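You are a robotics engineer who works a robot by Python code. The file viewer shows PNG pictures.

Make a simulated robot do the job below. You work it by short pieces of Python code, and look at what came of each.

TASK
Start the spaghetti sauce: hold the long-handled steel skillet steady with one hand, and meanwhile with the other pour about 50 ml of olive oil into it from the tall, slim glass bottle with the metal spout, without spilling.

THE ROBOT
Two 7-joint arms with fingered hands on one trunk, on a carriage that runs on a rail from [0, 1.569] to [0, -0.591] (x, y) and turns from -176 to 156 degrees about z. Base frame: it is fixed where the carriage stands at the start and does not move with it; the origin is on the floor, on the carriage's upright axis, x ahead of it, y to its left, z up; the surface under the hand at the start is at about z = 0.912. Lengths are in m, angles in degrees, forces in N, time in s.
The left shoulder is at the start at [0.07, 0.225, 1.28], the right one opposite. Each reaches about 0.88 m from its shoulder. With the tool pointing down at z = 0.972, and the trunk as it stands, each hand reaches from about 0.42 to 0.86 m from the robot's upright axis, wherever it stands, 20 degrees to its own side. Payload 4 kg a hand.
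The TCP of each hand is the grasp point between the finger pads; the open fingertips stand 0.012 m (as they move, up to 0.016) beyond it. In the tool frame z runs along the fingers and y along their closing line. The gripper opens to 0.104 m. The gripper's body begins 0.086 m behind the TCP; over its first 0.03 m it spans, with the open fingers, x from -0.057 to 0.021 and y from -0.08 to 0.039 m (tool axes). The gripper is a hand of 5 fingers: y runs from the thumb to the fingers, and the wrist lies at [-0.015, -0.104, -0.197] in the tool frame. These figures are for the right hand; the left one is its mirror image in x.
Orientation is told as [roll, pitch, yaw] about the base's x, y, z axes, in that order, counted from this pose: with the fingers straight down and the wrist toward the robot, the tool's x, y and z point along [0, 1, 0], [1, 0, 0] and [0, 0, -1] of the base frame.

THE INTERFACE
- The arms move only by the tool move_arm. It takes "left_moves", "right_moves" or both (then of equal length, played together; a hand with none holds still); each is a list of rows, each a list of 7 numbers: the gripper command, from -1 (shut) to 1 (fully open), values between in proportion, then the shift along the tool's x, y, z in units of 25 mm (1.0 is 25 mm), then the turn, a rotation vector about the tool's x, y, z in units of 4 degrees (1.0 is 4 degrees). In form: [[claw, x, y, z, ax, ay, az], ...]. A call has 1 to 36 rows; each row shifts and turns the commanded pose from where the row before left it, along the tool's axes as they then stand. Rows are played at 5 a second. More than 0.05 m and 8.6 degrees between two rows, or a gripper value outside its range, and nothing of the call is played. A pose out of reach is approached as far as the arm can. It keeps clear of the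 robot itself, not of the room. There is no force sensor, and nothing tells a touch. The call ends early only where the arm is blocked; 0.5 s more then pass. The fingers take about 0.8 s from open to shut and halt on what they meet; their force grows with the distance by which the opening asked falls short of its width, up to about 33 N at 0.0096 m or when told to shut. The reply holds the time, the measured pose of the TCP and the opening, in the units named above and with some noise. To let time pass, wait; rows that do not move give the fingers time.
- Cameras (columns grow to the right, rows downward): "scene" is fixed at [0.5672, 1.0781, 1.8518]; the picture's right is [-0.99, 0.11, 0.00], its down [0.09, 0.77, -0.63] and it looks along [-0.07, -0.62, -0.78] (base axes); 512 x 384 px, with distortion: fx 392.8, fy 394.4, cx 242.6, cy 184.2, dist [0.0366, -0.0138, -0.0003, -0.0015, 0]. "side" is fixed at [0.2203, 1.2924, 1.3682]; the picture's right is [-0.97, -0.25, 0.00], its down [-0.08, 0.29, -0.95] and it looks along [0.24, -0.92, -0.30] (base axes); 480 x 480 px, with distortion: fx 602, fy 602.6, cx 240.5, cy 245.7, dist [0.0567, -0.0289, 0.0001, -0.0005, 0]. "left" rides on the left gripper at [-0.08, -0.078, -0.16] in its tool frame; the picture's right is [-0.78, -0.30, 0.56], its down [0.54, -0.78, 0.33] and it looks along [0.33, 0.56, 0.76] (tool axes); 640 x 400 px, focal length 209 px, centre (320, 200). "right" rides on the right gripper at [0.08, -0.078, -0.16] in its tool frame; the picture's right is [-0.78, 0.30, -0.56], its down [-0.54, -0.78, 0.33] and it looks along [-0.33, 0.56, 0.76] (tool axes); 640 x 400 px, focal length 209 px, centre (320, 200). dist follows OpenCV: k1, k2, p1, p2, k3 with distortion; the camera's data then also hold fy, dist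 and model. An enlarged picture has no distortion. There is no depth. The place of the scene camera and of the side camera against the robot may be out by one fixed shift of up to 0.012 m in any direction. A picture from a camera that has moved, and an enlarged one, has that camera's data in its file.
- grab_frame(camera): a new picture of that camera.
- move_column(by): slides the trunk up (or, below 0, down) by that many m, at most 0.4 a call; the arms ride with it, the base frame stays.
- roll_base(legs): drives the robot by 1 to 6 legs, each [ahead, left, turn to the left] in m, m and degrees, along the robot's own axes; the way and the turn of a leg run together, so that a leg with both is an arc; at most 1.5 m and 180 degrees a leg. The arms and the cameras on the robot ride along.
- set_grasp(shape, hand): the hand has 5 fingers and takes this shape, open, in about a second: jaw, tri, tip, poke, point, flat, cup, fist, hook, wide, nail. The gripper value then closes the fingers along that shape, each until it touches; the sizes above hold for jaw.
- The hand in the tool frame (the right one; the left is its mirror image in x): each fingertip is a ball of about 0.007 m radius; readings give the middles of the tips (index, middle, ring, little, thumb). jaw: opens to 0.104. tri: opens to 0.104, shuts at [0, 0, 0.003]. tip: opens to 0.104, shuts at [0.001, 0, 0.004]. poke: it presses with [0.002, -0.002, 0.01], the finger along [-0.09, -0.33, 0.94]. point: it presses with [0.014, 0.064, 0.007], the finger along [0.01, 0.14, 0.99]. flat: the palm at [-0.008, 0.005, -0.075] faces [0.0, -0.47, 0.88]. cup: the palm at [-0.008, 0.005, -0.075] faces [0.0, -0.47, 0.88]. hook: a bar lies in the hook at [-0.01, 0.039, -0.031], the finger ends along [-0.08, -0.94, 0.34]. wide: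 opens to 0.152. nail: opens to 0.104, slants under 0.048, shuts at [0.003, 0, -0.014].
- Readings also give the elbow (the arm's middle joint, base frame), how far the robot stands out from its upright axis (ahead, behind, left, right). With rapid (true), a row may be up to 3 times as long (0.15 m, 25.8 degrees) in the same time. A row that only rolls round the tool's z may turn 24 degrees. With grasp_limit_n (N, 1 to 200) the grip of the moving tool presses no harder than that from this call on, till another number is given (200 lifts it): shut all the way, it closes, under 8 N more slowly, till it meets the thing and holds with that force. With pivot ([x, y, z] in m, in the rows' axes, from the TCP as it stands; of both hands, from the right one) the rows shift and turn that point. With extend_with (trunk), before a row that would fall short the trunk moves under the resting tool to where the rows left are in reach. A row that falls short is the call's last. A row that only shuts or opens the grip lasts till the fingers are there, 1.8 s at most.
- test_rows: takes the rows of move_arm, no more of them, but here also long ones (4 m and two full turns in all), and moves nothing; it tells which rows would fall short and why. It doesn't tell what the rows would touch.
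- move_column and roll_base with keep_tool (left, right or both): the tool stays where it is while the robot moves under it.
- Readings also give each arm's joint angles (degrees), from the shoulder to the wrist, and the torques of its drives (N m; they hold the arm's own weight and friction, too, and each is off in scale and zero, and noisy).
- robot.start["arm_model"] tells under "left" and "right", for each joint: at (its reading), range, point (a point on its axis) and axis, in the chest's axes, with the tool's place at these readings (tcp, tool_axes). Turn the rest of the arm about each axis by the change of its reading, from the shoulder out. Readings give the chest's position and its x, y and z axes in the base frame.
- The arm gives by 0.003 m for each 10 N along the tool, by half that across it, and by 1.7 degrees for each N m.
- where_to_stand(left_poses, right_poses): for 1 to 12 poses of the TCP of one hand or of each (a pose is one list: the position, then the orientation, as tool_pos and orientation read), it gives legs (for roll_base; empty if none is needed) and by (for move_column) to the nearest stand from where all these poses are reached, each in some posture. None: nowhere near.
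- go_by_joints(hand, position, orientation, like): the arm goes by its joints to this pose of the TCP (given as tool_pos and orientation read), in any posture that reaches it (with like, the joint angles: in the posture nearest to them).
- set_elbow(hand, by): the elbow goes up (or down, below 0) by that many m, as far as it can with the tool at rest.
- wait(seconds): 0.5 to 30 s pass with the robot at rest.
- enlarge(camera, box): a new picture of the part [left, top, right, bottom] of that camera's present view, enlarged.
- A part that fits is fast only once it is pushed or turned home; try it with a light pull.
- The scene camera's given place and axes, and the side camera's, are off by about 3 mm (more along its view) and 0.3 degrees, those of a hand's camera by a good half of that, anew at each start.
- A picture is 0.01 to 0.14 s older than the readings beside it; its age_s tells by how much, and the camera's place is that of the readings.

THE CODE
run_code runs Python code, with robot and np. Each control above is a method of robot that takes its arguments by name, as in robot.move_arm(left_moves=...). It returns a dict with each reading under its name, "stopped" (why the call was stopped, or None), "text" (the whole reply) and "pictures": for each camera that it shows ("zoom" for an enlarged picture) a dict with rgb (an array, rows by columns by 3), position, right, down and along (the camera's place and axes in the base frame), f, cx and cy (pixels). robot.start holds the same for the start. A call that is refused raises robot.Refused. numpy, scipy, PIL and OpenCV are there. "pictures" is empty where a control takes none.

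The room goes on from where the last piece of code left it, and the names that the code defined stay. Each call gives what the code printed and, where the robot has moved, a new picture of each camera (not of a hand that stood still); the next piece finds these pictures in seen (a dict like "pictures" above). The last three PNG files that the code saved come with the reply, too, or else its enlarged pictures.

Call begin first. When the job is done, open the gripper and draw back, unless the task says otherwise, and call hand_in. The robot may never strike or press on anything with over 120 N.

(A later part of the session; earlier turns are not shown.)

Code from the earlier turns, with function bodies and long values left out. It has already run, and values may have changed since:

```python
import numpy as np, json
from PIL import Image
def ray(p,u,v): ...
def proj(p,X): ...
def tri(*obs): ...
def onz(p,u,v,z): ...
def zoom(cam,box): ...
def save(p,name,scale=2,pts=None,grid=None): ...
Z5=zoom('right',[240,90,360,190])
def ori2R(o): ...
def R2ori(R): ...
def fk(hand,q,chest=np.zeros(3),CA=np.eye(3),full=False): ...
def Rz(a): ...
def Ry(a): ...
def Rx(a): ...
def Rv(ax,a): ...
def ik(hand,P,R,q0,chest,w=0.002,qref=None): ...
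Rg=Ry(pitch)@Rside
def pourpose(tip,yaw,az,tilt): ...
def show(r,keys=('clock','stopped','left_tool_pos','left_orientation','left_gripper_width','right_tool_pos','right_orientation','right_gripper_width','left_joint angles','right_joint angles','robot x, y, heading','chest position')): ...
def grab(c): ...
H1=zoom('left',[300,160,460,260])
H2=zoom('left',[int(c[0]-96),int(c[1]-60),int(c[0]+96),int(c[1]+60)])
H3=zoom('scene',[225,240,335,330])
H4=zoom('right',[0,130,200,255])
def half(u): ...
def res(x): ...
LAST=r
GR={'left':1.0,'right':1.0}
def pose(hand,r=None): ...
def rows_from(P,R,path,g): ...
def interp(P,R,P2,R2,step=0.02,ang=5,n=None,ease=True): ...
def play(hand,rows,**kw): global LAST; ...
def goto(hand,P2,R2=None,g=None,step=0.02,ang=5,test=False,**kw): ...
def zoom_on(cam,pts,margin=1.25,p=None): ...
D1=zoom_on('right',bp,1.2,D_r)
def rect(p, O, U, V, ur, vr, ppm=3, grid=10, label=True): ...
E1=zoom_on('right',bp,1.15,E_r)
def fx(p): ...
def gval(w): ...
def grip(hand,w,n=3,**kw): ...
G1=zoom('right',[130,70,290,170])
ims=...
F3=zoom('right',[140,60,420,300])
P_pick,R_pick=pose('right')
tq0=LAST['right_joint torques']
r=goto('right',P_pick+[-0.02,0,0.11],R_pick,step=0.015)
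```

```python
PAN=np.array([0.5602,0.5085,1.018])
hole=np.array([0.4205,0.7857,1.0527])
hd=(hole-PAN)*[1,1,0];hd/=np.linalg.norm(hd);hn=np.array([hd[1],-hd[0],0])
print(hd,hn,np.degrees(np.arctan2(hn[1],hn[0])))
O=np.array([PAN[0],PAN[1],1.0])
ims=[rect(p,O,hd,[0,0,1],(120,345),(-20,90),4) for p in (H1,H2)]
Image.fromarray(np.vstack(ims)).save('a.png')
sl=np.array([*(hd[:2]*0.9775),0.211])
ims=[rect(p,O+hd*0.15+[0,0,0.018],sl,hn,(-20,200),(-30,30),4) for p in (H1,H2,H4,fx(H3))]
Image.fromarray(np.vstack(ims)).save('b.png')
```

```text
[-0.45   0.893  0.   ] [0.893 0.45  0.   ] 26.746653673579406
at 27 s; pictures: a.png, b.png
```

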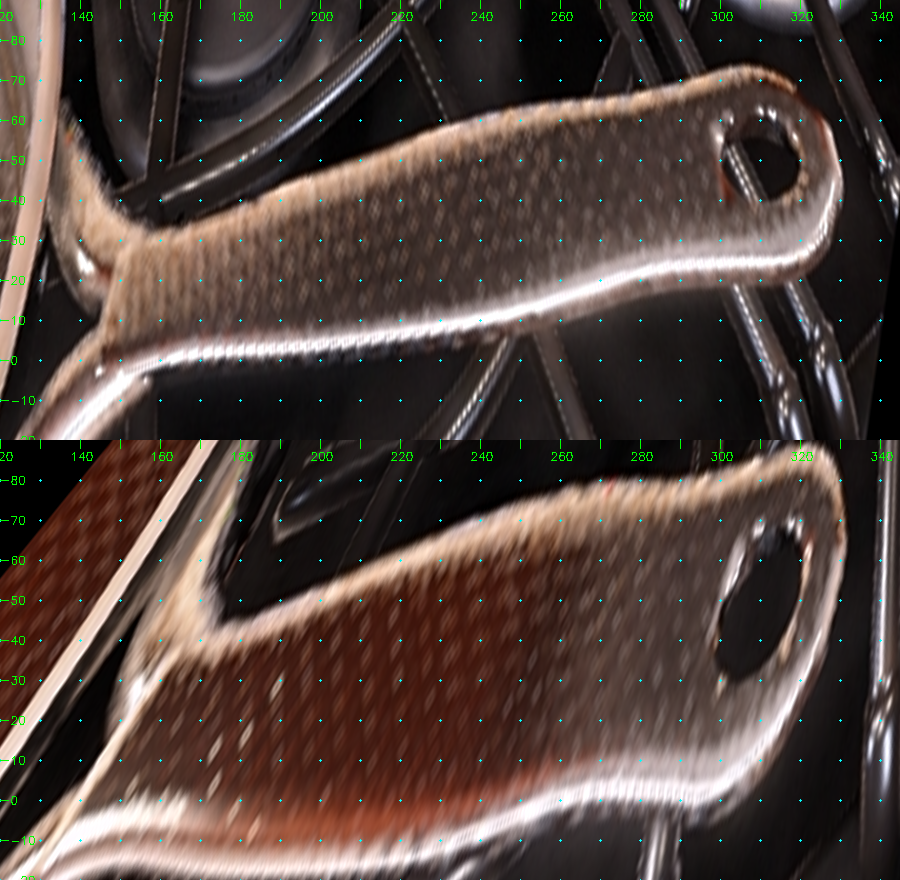

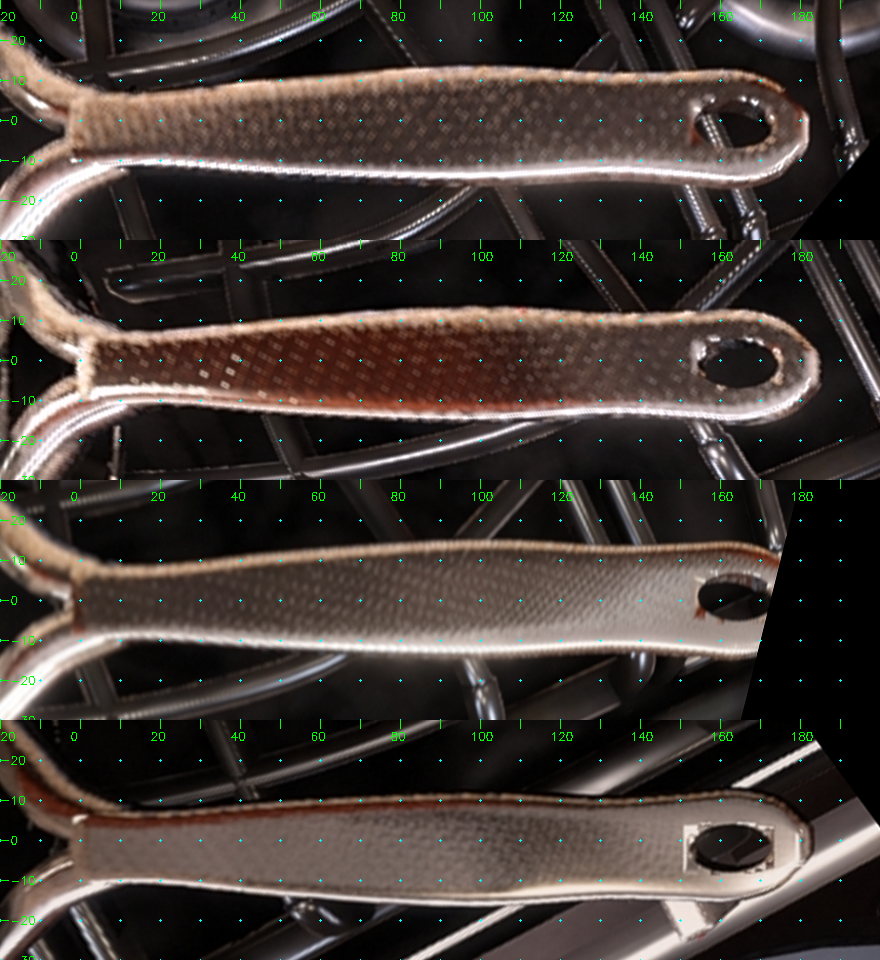

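```python
sl=sl/np.linalg.norm(sl)
Rh=np.array([sl,hn,np.cross(sl,hn)]).T
Htop=O+hd*0.15+[0,0,0.018]+sl*0.090-hn*0.0005
Ph=Htop+Rh[:,2]*0.002
print(Ph,R2ori(Rh))
goto('left',Ph-Rh[:,2]*0.05,Rh,g=gval(0.08),test=True)
r=goto('left',Ph-Rh[:,2]*0.05,Rh,g=gval(0.08))
show(r)
L1=zoom('left',[240,120,480,330])
```

```text
[0.4525 0.7212 1.035 ] [12.1808  0.     26.7467]
20 every row is in reach
left fingertips at the last pose, as now bent (base frame): [[0.51, 0.733, 1.08], [0.504, 0.748, 1.082], [0.498, 0.763, 1.09], [0.49, 0.771, 1.111], [0.403, 0.685, 1.082]]
left at [0.4569 0.7112 1.0841] [12.1, 0.0, 26.6] err [-0.0003 -0.0005  0.0002] 0.17 w 0.0806 q [-40.5, 135.2, 31.3, 132.4, 66.4, -73.4, 105.5] elbow [0.2441, 0.8727, 1.4546] t 31.9
clock : 31.9
stopped : None
left_tool_pos : [0.4569, 0.7112, 1.0841]
left_orientation : [12.1, 0.0, 26.6]
left_gripper_width : 0.0806
right_tool_pos : [0.7666, 0.092, 1.139]
right_orientation : [67.0, -0.3, -89.8]
right_gripper_width : 0.0362
left_joint angles : [-40.5, 135.2, 31.3, 132.4, 66.4, -73.4, 105.5]
right_joint angles : [105.7, 33.3, -128.9, 84.6, -149.8, 74.2, 10.2]
robot x, y, heading : [0.0018, 0.4193, -0.3]
chest position : [-0.0005, 0.4189, 1.2788]
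at 32 s; pictures: scene, left, side, 065_zoom.png
```

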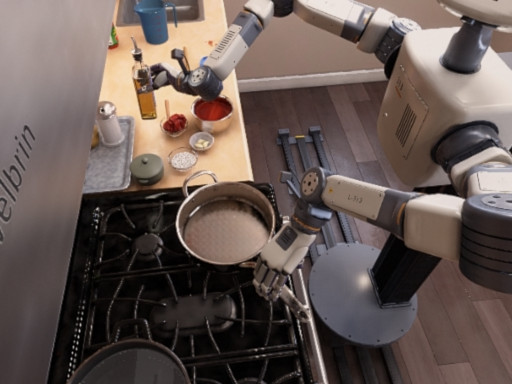

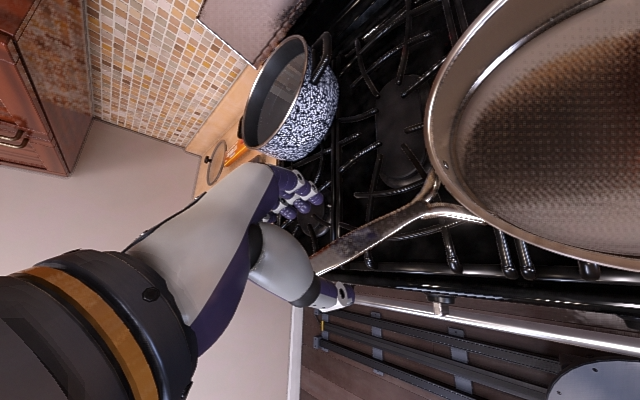

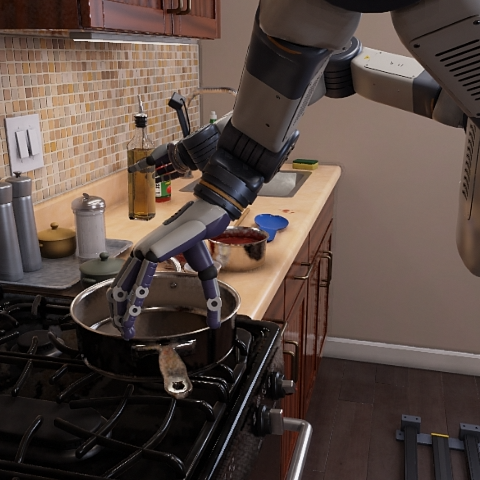

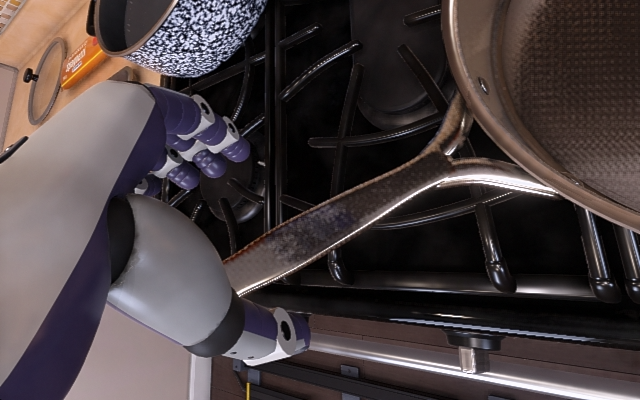

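```python
print('fork',tri((L1,447,154),(H1,350,121),(H2,408,92),(H4,572,222)))
im1=rect(L1,O+hd*0.15+[0,0,0.018],sl,hn,(-20,200),(-30,30),4)
r=goto('left',Ph-Rh[:,2]*0.001,Rh,g=gval(0.055),step=0.01)
L2=zoom('left',[240,120,480,330])
im2=rect(L2,O+hd*0.15+[0,0,0.018],sl,hn,(-20,200),(-30,30),4)
Image.fromarray(np.vstack([im1,im2])).save('a.png')
L3=zoom('side',[115,310,225,420])
save(L2,'b.png',1.5);save(L3,'c.png',1.5)
```

```text
fork (array([0.4954, 0.6409, 1.0118]), [0.0018, 0.0014, 0.0002, 0.003])
left at [0.4526 0.7199 1.0358] [12.1, 0.0, 26.6] err [ 0.     -0.0011 -0.0002] 0.17 w 0.0546 q [-47.5, 134.8, 28.3, 132.6, 57.2, -71.8, 111.4] elbow [0.2666, 0.8778, 1.432] t 34.4
at 34 s; pictures: scene, left, side, a.png, b.png, c.png
```

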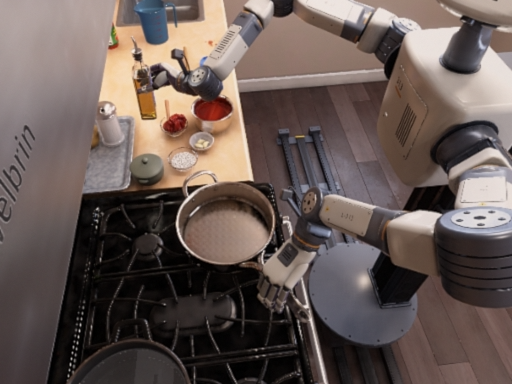

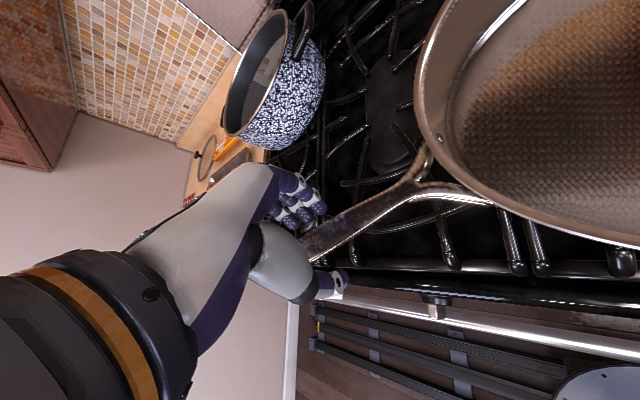

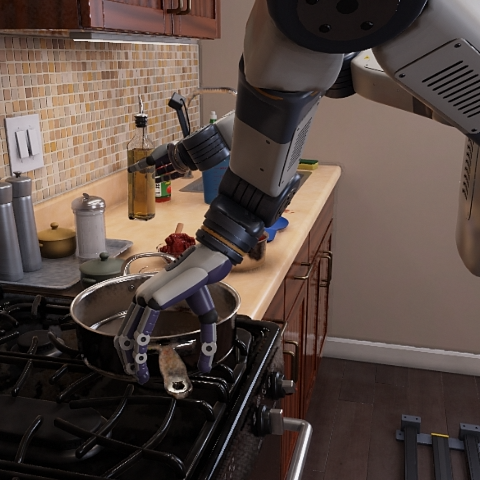

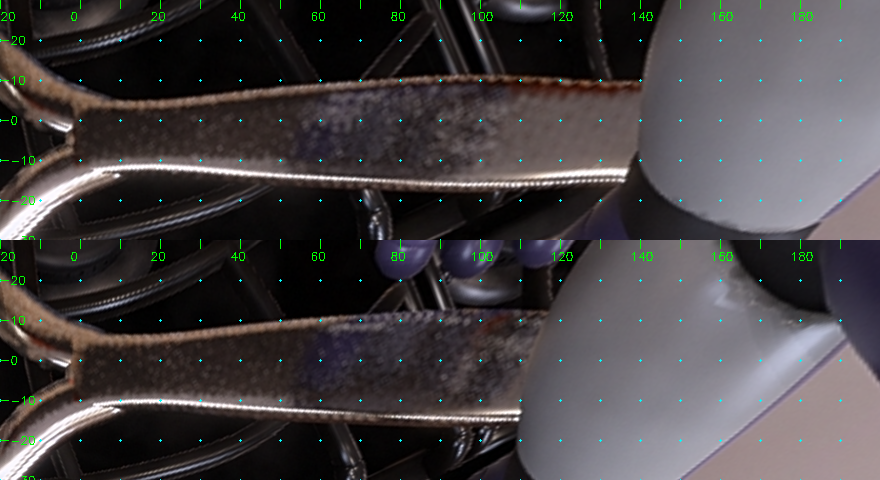

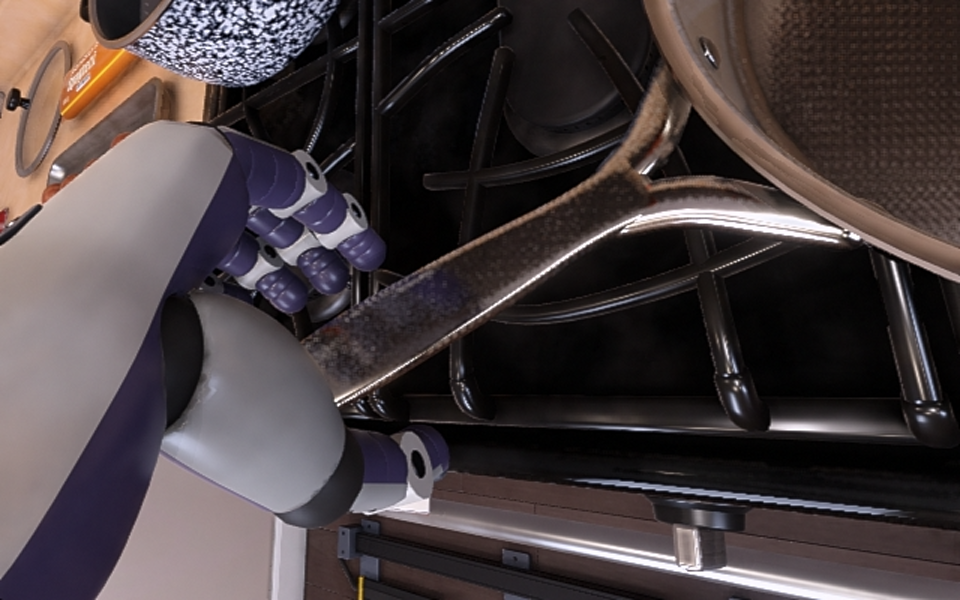

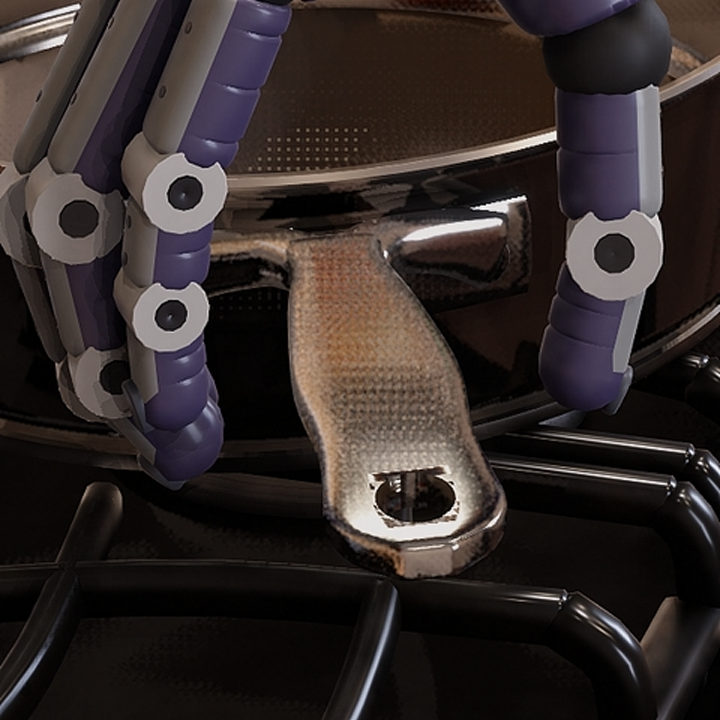

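```python
P,R=pose('left');tips=P+np.array(LAST['left_fingertips'])@R.T
print(tips,LAST['left_fingertips'])
L3f=fx(L3)
print('tips px',proj(L3f,tips)*1.5)
B0=O+hd*0.15+[0,0,0.018]
print('fork px',proj(L3f,B0)*1.5,'hole px',proj(L3f,B0+sl*0.164)*1.5,'s90',proj(L3f,[B0+sl*0.09+hn*0.0135,B0+sl*0.09-hn*0.0135])*1.5)
print('L2 tips',proj(L2,tips)*1.5)
```

```text
[[0.4863 0.7306 1.0303]
 [0.479  0.746  1.0336]
 [0.4721 0.7594 1.0419]
 [0.4685 0.7715 1.0565]
 [0.4209 0.7047 1.033 ]] [[-0.0065, 0.0349, 0.0042], [0.0108, 0.0353, 0.0046], [0.0273, 0.0351, -0.0004], [0.0425, 0.0373, -0.0121], [0.0, -0.0351, 0.0029]]
tips px [[193.0122 395.8878]
 [195.6087 428.8584]
 [199.8612 429.3427]
 [186.1075 387.7975]
 [603.7755 357.6596]]
fork px [348.0899 226.9655] hole px [442.5233 495.3647] s90 [[314.9065 366.6547]
 [473.1909 350.3846]]
L2 tips [[366.3603 244.2455]
 [329.9116 268.608 ]
 [288.0035 288.1703]
 [234.9689 295.8099]
 [417.5738 444.387 ]]
at 34 s; pictures: none, as the robot has not moved
```

```python
M0=zoom('scene',[165,165,295,275])
r=grip('left',0.024,n=5)
r=grip('left',0.0,n=4)
show(r)
M1=zoom('scene',[165,165,295,275])
L4=zoom('side',[115,310,225,420])
L5=zoom('left',[240,120,480,330])
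d=np.abs(M1['rgb'].astype(int)-M0['rgb'].astype(int)).clip(0,80)*3
Image.fromarray(np.hstack([M1['rgb'],d.astype(np.uint8)])).save('a.png');save(L4,'b.png',1.5);save(L5,'c.png',1.5)
```

```text
left width 0.0255 tips [[-0.0062, 0.0189, 0.0026], [0.0117, 0.0198, 0.0029], [0.0279, 0.0197, -0.0005], [0.0431, 0.0187, -0.013], [0.0002, -0.0167, 0.0019]] pos [0.4516, 0.7195, 1.0337] [12.1, 0.0, 26.4]
left width 0.0053 tips [[-0.0058, 0.004, 0.0024], [0.0107, 0.0061, 0.0011], [0.0271, 0.005, -0.0017], [0.0418, 0.0103, -0.0131], [0.0021, 0.0031, -0.002]] pos [0.4521, 0.7202, 1.0352] [12.4, 0.3, 26.2]
clock : 39.2
stopped : None
left_tool_pos : [0.4521, 0.7202, 1.0352]
left_orientation : [12.4, 0.3, 26.2]
left_gripper_width : 0.0053
right_tool_pos : [0.7668, 0.0917, 1.1386]
right_orientation : [67.0, -0.3, -89.9]
right_gripper_width : 0.0357
left_joint angles : [-47.5, 134.9, 28.3, 132.3, 57.6, -71.6, 110.9]
right_joint angles : [105.7, 33.3, -128.9, 84.6, -149.8, 74.2, 10.2]
robot x, y, heading : [0.0018, 0.4193, -0.4]
chest position : [-0.0002, 0.4187, 1.2788]
at 39 s; pictures: scene, left, side, a.png, b.png, c.png
```

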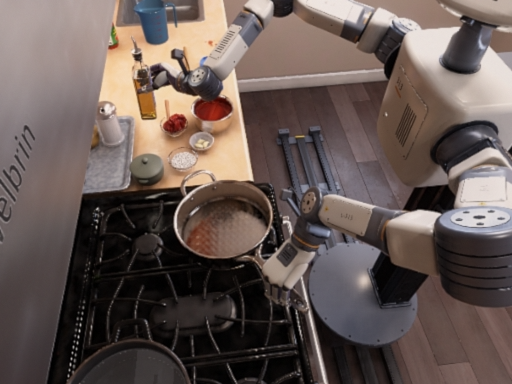

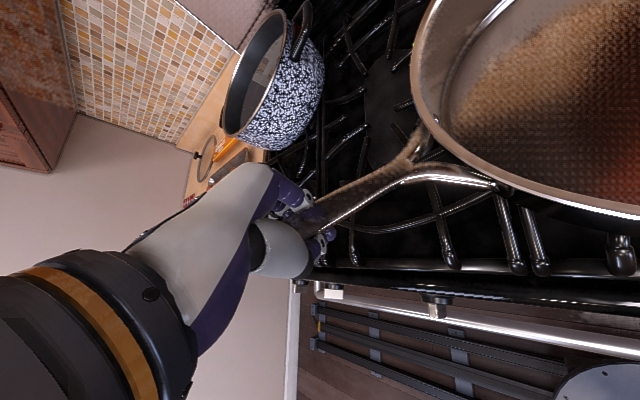

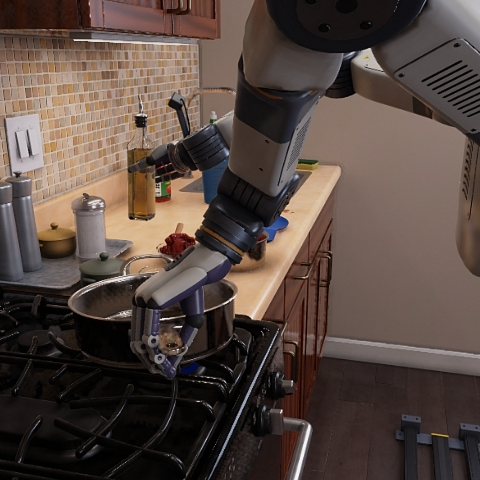

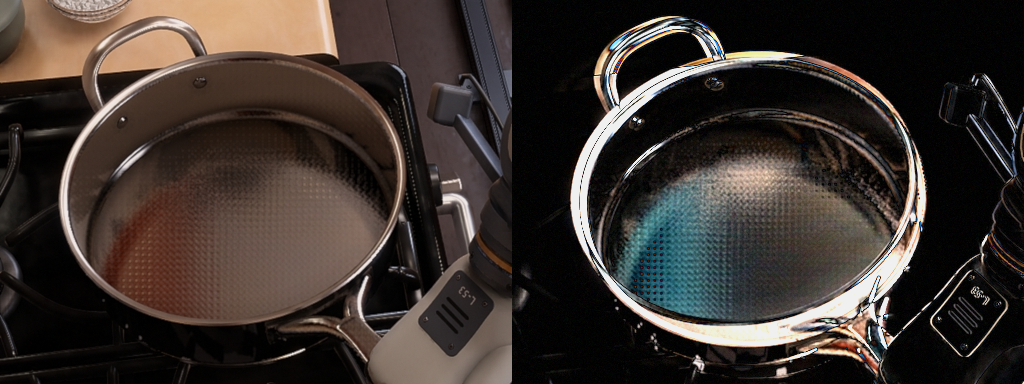

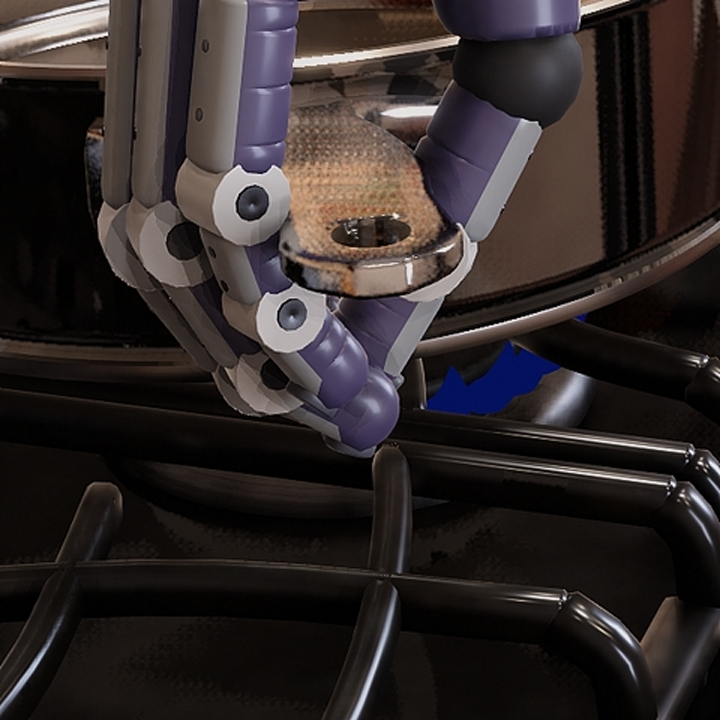

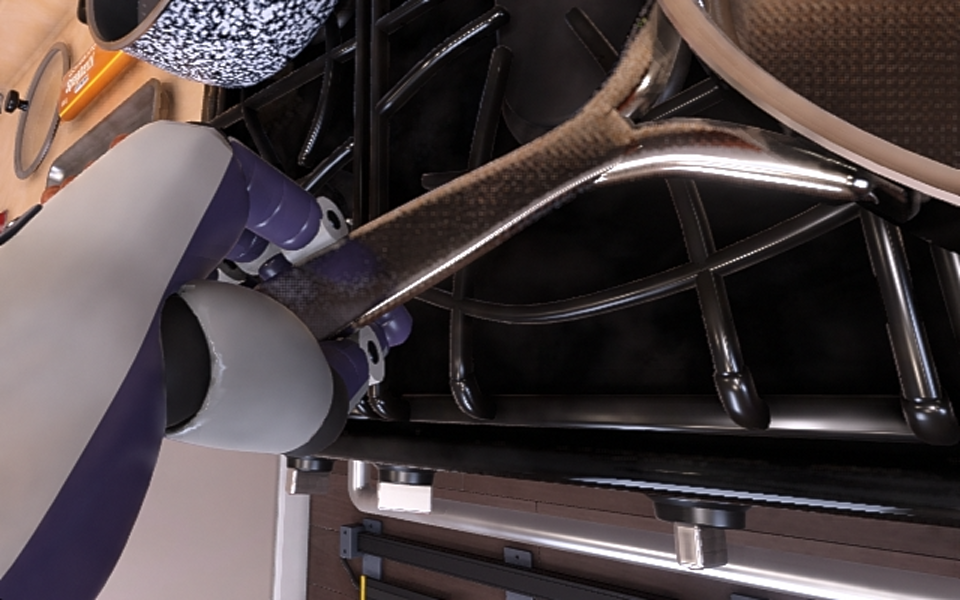

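```python
print('fork now',tri((L5,625/1.5,120/1.5),(fx(M1),357,327)))
P,R=pose('left')
piv=np.array([PAN[0],PAN[1],0.95])-hd*0.115
path=[]
for a in np.linspace(0,6.6,15)[1:]:
    Q=Rv(hn,-a)
    path.append((piv+Q@(P-piv)-hn*0.003*a/6.6,Q@R))
print(path[-1][0]-P)
r=play('left',rows_from(P,R,path,-1.0));show(r)
M2=zoom('scene',[165,165,295,275])
L4=zoom('side',[115,310,225,420])
d=np.abs(M2['rgb'].astype(int)-M0['rgb'].astype(int)).clip(0,80)*3
Image.fromarray(np.hstack([M2['rgb'],d.astype(np.uint8)])).save('a.png');save(L4,'b.png',1.5)
print(r['left_fingertips'])
```

```text
fork now (array([0.4949, 0.6362, 1.0394]), [0.0053, 0.0053])
[-0.006   0.0053 -0.0411]
clock : 42.5
stopped : None
left_tool_pos : [0.447, 0.7249, 0.9975]
left_orientation : [5.9, -0.1, 25.8]
left_gripper_width : 0.0018
right_tool_pos : [0.7664, 0.0899, 1.1394]
right_orientation : [67.0, -0.3, -89.9]
right_gripper_width : 0.0357
left_joint angles : [-52.4, 128.8, 25.2, 133.6, 44.8, -67.5, 116.7]
right_joint angles : [105.7, 33.3, -128.9, 84.6, -149.8, 74.2, 10.2]
robot x, y, heading : [0.0018, 0.4193, -0.4]
chest position : [-0.0003, 0.4184, 1.2794]
[[-0.0059, 0.0018, 0.0023], [0.0115, 0.0058, 0.0019], [0.0274, 0.0033, -0.0021], [0.0441, 0.0065, -0.012], [0.0013, 0.0037, -0.0021]]
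at 43 s; pictures: scene, left, side, a.png, b.png
```

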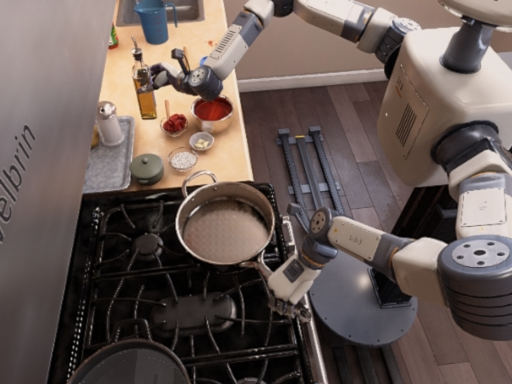

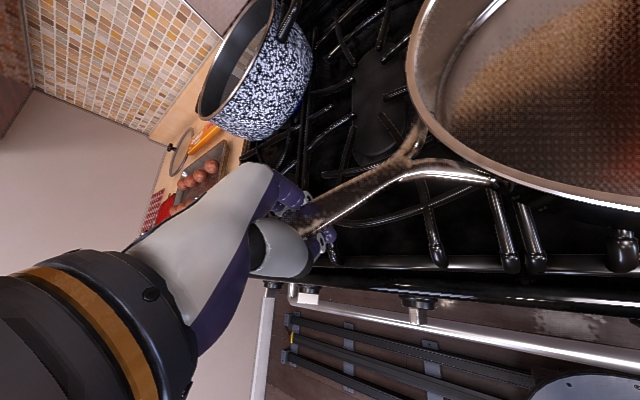

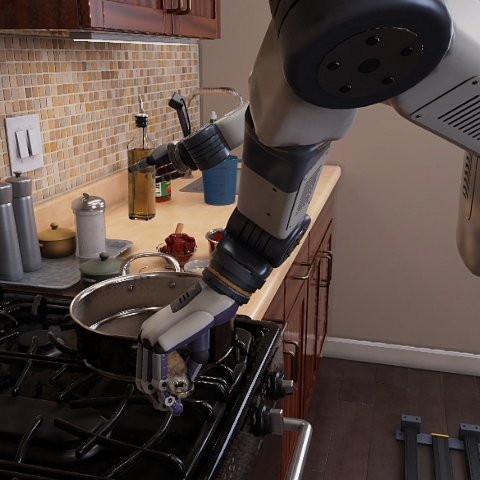

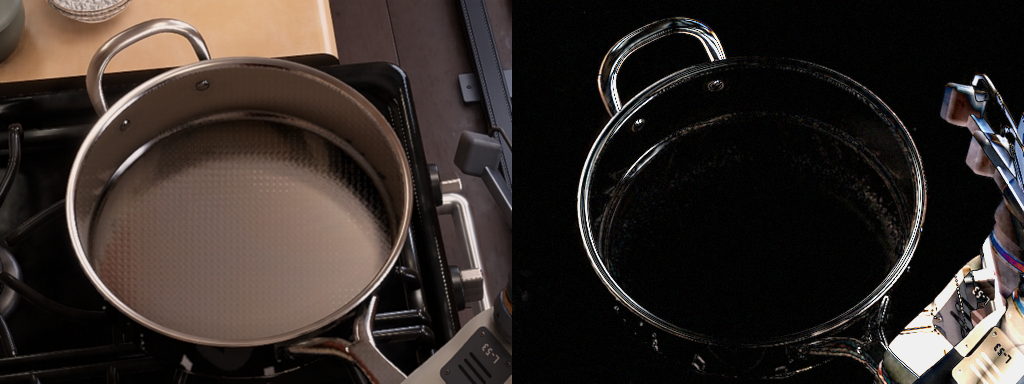

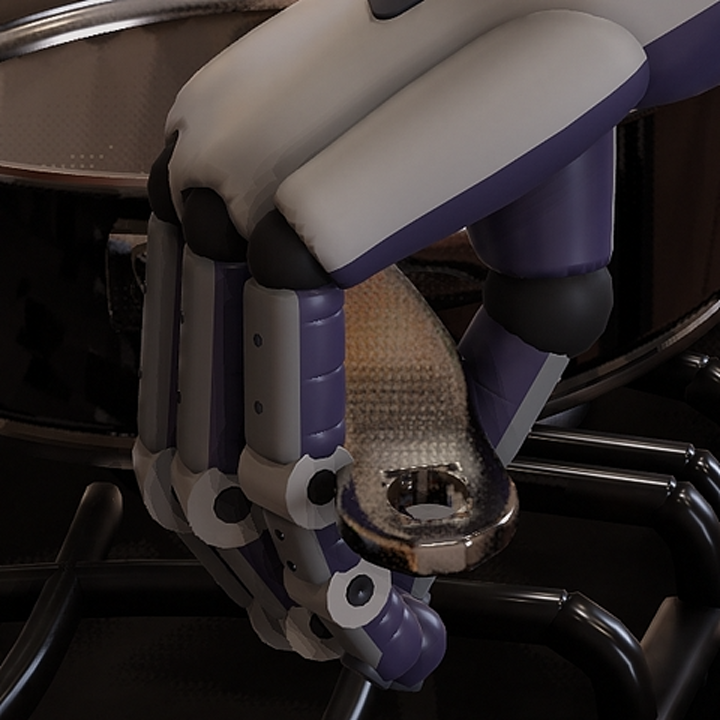

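```python
nup=-Rh[:,2]
def Rthick(beta):
    z=np.cos(np.radians(beta))*hn-np.sin(np.radians(beta))*sl;y=-nup
    return np.array([np.cross(y,z),y,z]).T
ql=np.array(LAST['left_joint angles'])
rng=np.random.default_rng(0)
for dz in (0,0.08):
  ch=np.array([0,0.419,1.28+dz])
  for beta,s in ((20,0.105),(60,0.125),(85,0.13)):
    Pt=B0+sl*s-nup*0.0035
    Rt=Rthick(beta)
    q=ql.copy();worst=0
    P,R=pose('left');P=P+[0,0,0.12]
    for Pp,Rp in interp(P,R,Pt-Rt[:,2]*0.07,Rt,n=8)+[(Pt,Rt)]:
        q,e1,e2,pts=ik('left',Pp,Rp,q,ch);worst=max(worst,e1)
    print(dz,beta,'cont',q.round(0),round(e1,4),round(e2,1),'worst',round(worst,4),'elbow',pts[3].round(2),'wrist',pts[5].round(2),R2ori(Rt).round(0))
    print('   ',robot.where_to_stand(left_poses=[list(Pt)+list(R2ori(Rt))])['text'] if dz==0 else '')
```

```text
0 20 cont [-11.   0.   8. 144.  -5. -83. 172.] 0.0082 0.2 worst 0.0659 elbow [0.02 0.65 0.94] wrist [0.27 0.68 1.15] [-70.  78. 117.]
    legs: []
by: 0.1
0 60 cont [-23.  41.  29. 135.  64. -75. 158.] 0.0 0.0 worst 0.0 elbow [-0.01  0.88  1.04] wrist [0.28 0.82 1.18] [-30.  78. 117.]
    legs: []
by: 0.0
0 85 cont [-25.  60.  27. 118.  95. -72. 132.] 0.0 0.0 worst 0.0 elbow [0.02 0.94 1.13] wrist [0.33 0.89 1.19] [ -5.  78. 117.]
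    legs: []
by: 0.0
0.08 20 cont [-21.  -4.   9. 136.  -6. -65. 172.] 0.0 0.0 worst 0.0128 elbow [-0.03  0.63  1.04] wrist [0.26 0.68 1.15] [-70.  78. 117.]
    
0.08 60 cont [-30.  43.  20. 127.  59. -58. 154.] 0.0 0.0 worst 0.0 elbow [-0.04  0.88  1.14] wrist [0.28 0.82 1.18] [-30.  78. 117.]
    
0.08 85 cont [-27.  62.  15. 112.  94. -59. 124.] 0.0 0.0 worst 0.0 elbow [0.02 0.95 1.21] wrist [0.33 0.89 1.19] [ -5.  78. 117.]
at 43 s; pictures: scene, side
```

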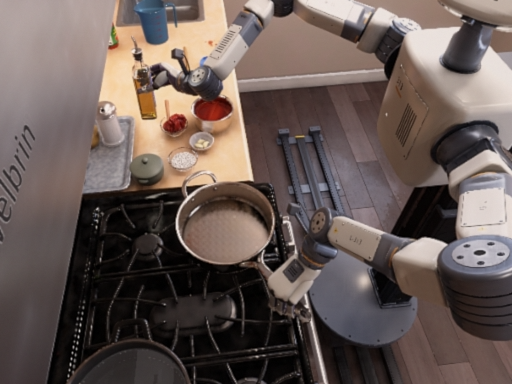

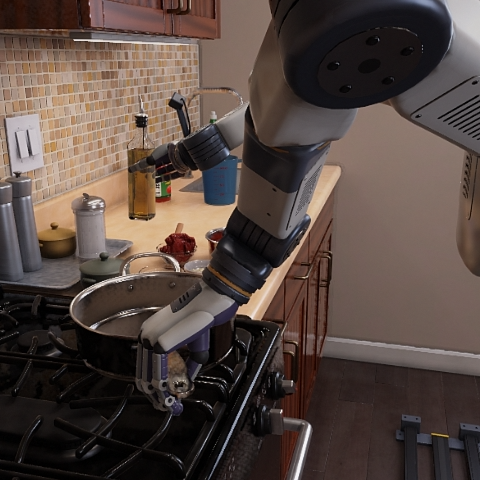

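```python
r=grip('left',0.075,n=6)
P,R=pose('left')
r=goto('left',P+[0,0,0.06],R,step=0.012)
r=goto('left',P+[-0.03,0.04,0.15],R,step=0.02)
M3=zoom('scene',[165,165,295,275])
H5=zoom('scene',[225,240,335,330])
Rt=Rthick(60);Pt=B0+sl*0.122-nup*0.0035+hn*0.001
Pa=Pt-Rt[:,2]*0.11+[0,0,0.07]
print(Pt,Pa)
goto('left',Pa,Rt,test=True,ang=5)
d=np.abs(H5['rgb'].astype(int)-H3['rgb'].astype(int)).clip(0,80)*3
Image.fromarray(np.hstack([H5['rgb'],d.astype(np.uint8)])).save('a.png')
```

```text
left width 0.0757 tips [[-0.0063, 0.0444, 0.0039], [0.0111, 0.0443, 0.0039], [0.0267, 0.0444, 0.0004], [0.0429, 0.0463, -0.0141], [-0.0007, -0.0455, 0.0034]] pos [0.4464, 0.7256, 0.995] [5.7, 0.1, 26.6]
left at [0.4465 0.727  1.0556] [5.7, 0.0, 26.6] err [0.0001 0.0014 0.0006] 0.1 w 0.0757 q [-40.4, 126.4, 25.5, 135.8, 55.9, -69.1, 108.5] elbow [0.2223, 0.9084, 1.4282] t 48.9
left at [0.4155 0.7659 1.1435] [5.7, 0.1, 26.6] err [-0.0009  0.0003 -0.0015] 0.0 w 0.0757 q [-12.2, 113.1, 18.2, 138.8, 70.4, -77.4, 86.8] elbow [0.121, 0.9538, 1.41] t 50.9
[0.4396 0.7501 1.0403] [0.3486 0.8085 1.1304]
34 every row is in reach
left fingertips at the last pose, as now bent (base frame): [[0.351, 0.818, 1.087], [0.342, 0.804, 1.085], [0.33, 0.793, 1.084], [0.31, 0.788, 1.084], [0.356, 0.797, 1.175]]
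at 51 s; pictures: scene, left, side, a.png
```

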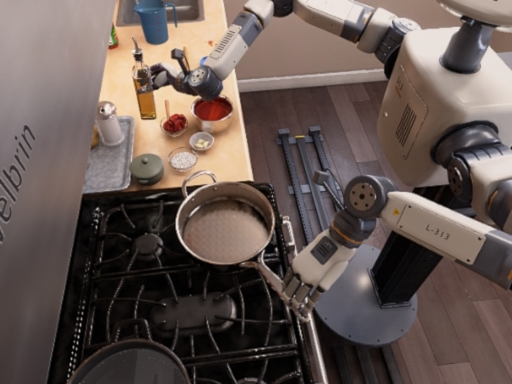

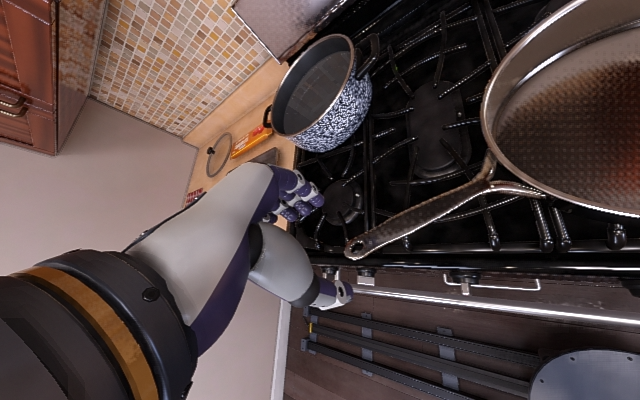

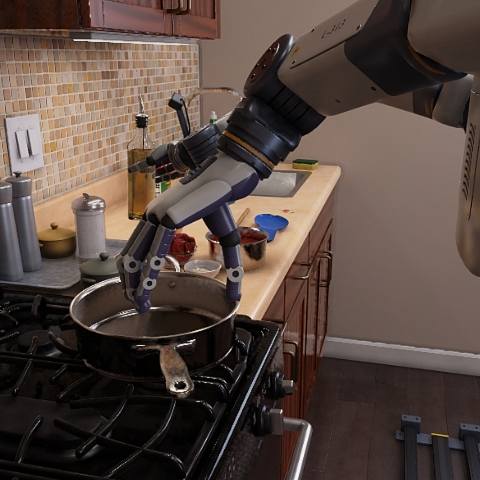

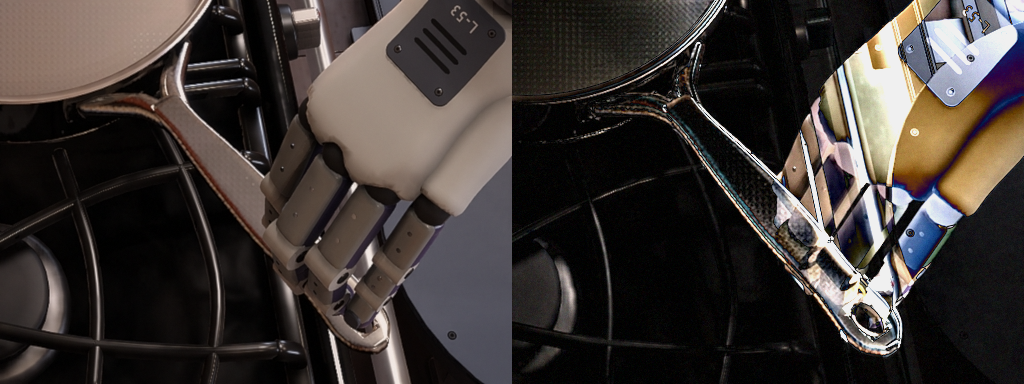

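```python
r=goto('left',Pa+[0,0,0.02],Rt,ang=5)
N0=grab('left')
N1=zoom_on('left',np.array([B0,B0+sl*0.19,Pa]),1.5,N0)
```

```text
left at [0.3504 0.8071 1.1506] [-29.6, 78.1, 117.3] err [ 0.0018 -0.0014  0.0002] 0.33 w 0.0757 q [-26.3, 39.5, 65.3, 140.0, 89.7, -97.4, 155.6] elbow [-0.0303, 0.8716, 1.0561] t 58.1
at 58 s; pictures: scene, left, side, 095_zoom.png
```

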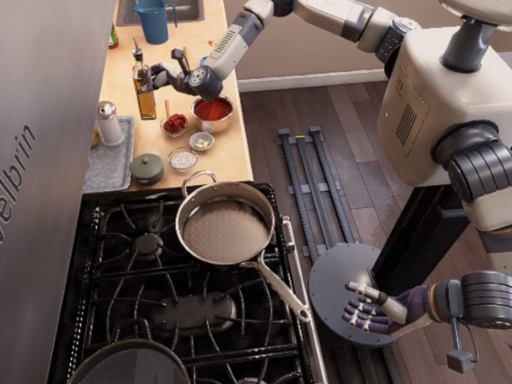

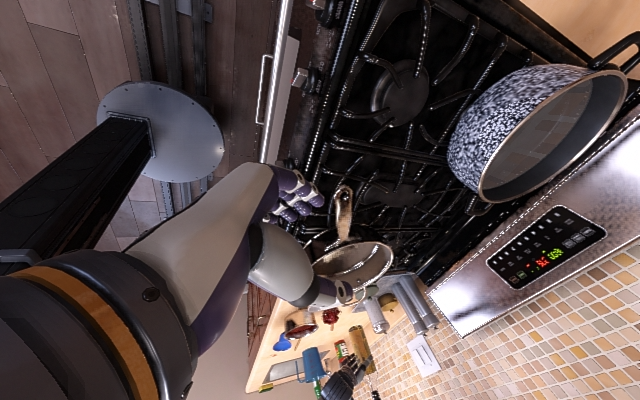

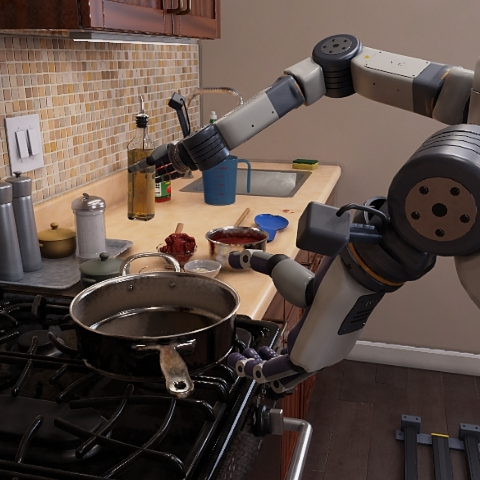

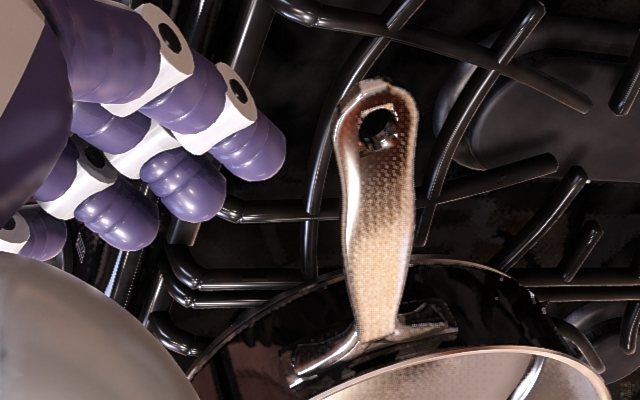

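```python
r=goto('left',Pt-Rt[:,2]*0.10,Rt,g=gval(0.05),step=0.015)
N2=zoom_on('left',np.array([B0,B0+sl*0.19,Pt-Rt[:,2]*0.10]),1.5)
im1=rect(N1,B0,sl,hn,(-20,200),(-30,30),4);im2=rect(N2,B0,sl,hn,(-20,200),(-30,30),4)
r=goto('left',Pt-Rt[:,2]*0.045,Rt,step=0.012)
N3=zoom_on('left',np.array([B0,B0+sl*0.19,Pt-Rt[:,2]*0.045]),1.5)
im3=rect(N3,B0,sl,hn,(-20,200),(-30,30),4)
Image.fromarray(np.vstack([im1,im2,im3])).save('a.png')
N4=zoom('side',[130,300,270,440]);save(N4,'b.png',1.5);save(N3,'c.png',1.5)
```

```text
left at [0.3559 0.8025 1.0591] [-29.6, 78.1, 117.2] err [-0.0009 -0.0006  0.0005] 0.3 w 0.0501 q [-30.7, 27.0, 54.0, 137.6, 76.4, -88.8, 141.4] elbow [-0.0694, 0.8174, 1.0197] t 60.1
left at [0.4021 0.7753 1.0487] [-30.9, 77.6, 116.0] err [-0.0002  0.0014  0.0002] 0.32 w 0.0501 q [-24.5, 31.4, 40.8, 136.9, 67.4, -85.1, 148.8] elbow [-0.0294, 0.8314, 1.0167] t 61.7
at 62 s; pictures: scene, left, side, a.png, b.png, c.png
```

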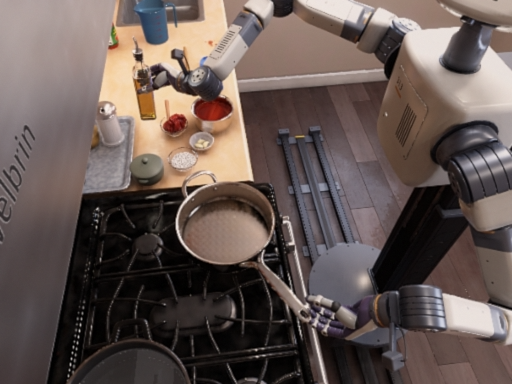

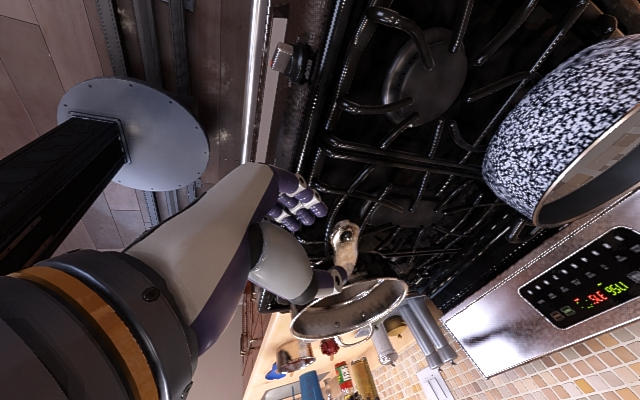

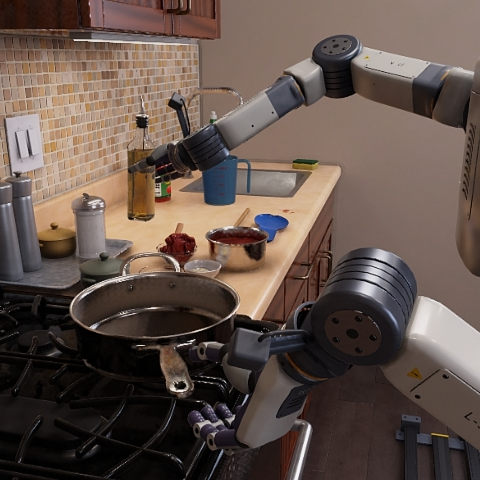

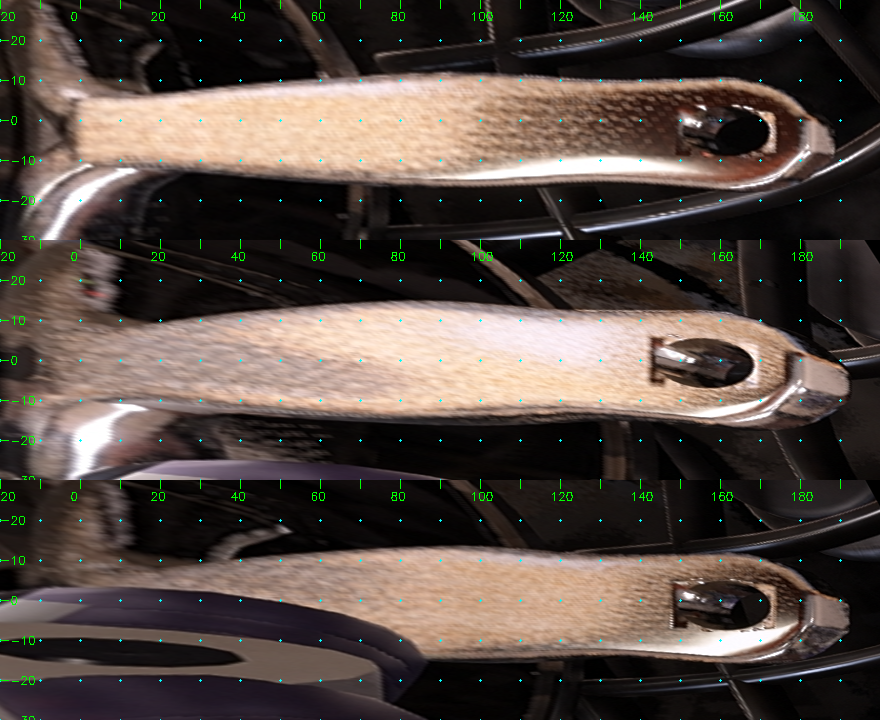

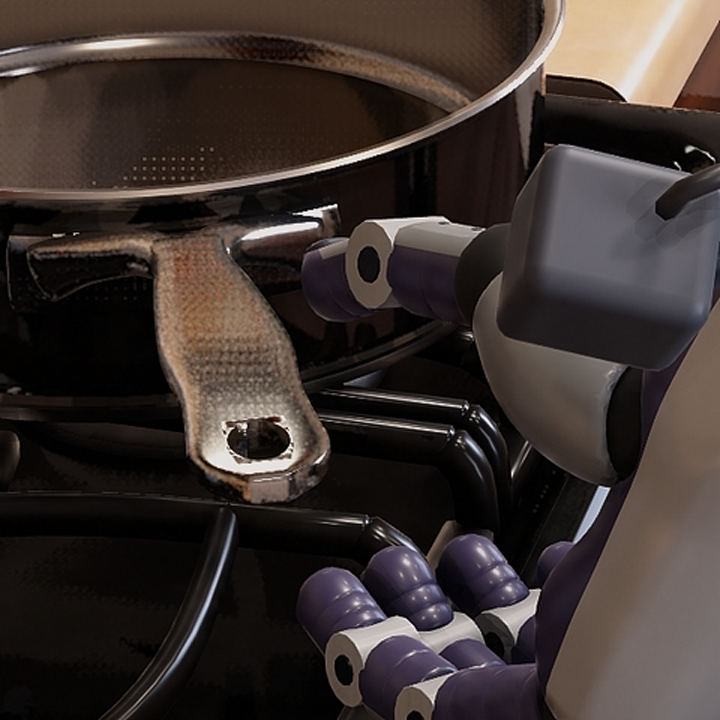

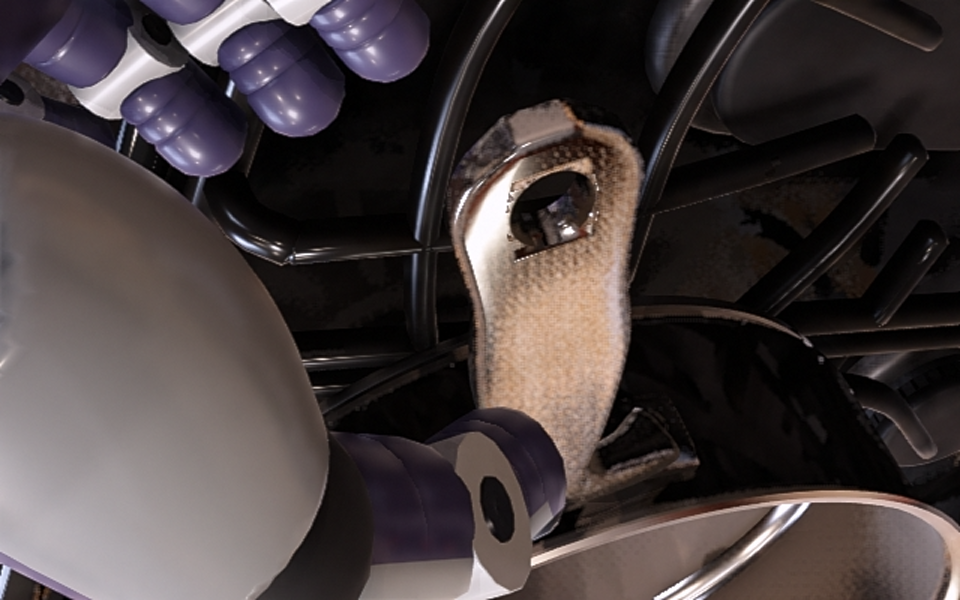

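```python
Pt=B0+sl*0.120-nup*0.003-hn*0.0005
r=goto('left',Pt,Rt,step=0.01)
r=grip('left',0.022,n=3)
P,R=pose('left');tips=P+np.array(LAST['left_fingertips'])@R.T
print('tips in handle frame (s,lat,up)',((tips-B0)@np.array([sl,hn,nup]).T*1000).round(1))
M4=zoom('scene',[165,165,295,275])
N4=zoom('side',[130,320,240,430])
N5=zoom('left',[260,180,388,290])
N6=zoom('scene',[260,270,340,330])
```

```text
left at [0.4391 0.7466 1.0375] [-30.9, 77.6, 116.0] err [-0.0001 -0.0009 -0.0029] 0.32 w 0.0501 q [-17.6, 33.0, 29.3, 135.1, 59.8, -83.3, 154.1] elbow [0.0035, 0.8375, 1.0091] t 63.2
left width 0.0218 tips [[-0.0059, 0.0174, 0.004], [0.0108, 0.0181, 0.0038], [0.0279, 0.0186, -0.0001], [0.0416, 0.0214, -0.0118], [-0.0008, -0.0188, 0.0028]] pos [0.4388, 0.7467, 1.0376] [-30.7, 77.5, 116.0]
tips in handle frame (s,lat,up) [[118.4   5.9 -23. ]
 [110.3  -8.6 -23.8]
 [105.1 -25.4 -24.3]
 [108.4 -43.1 -27.2]
 [116.7   0.8  13.2]]
at 65 s; pictures: scene, left, side, 108_zoom.png, 109_zoom.png, 110_zoom.png
```

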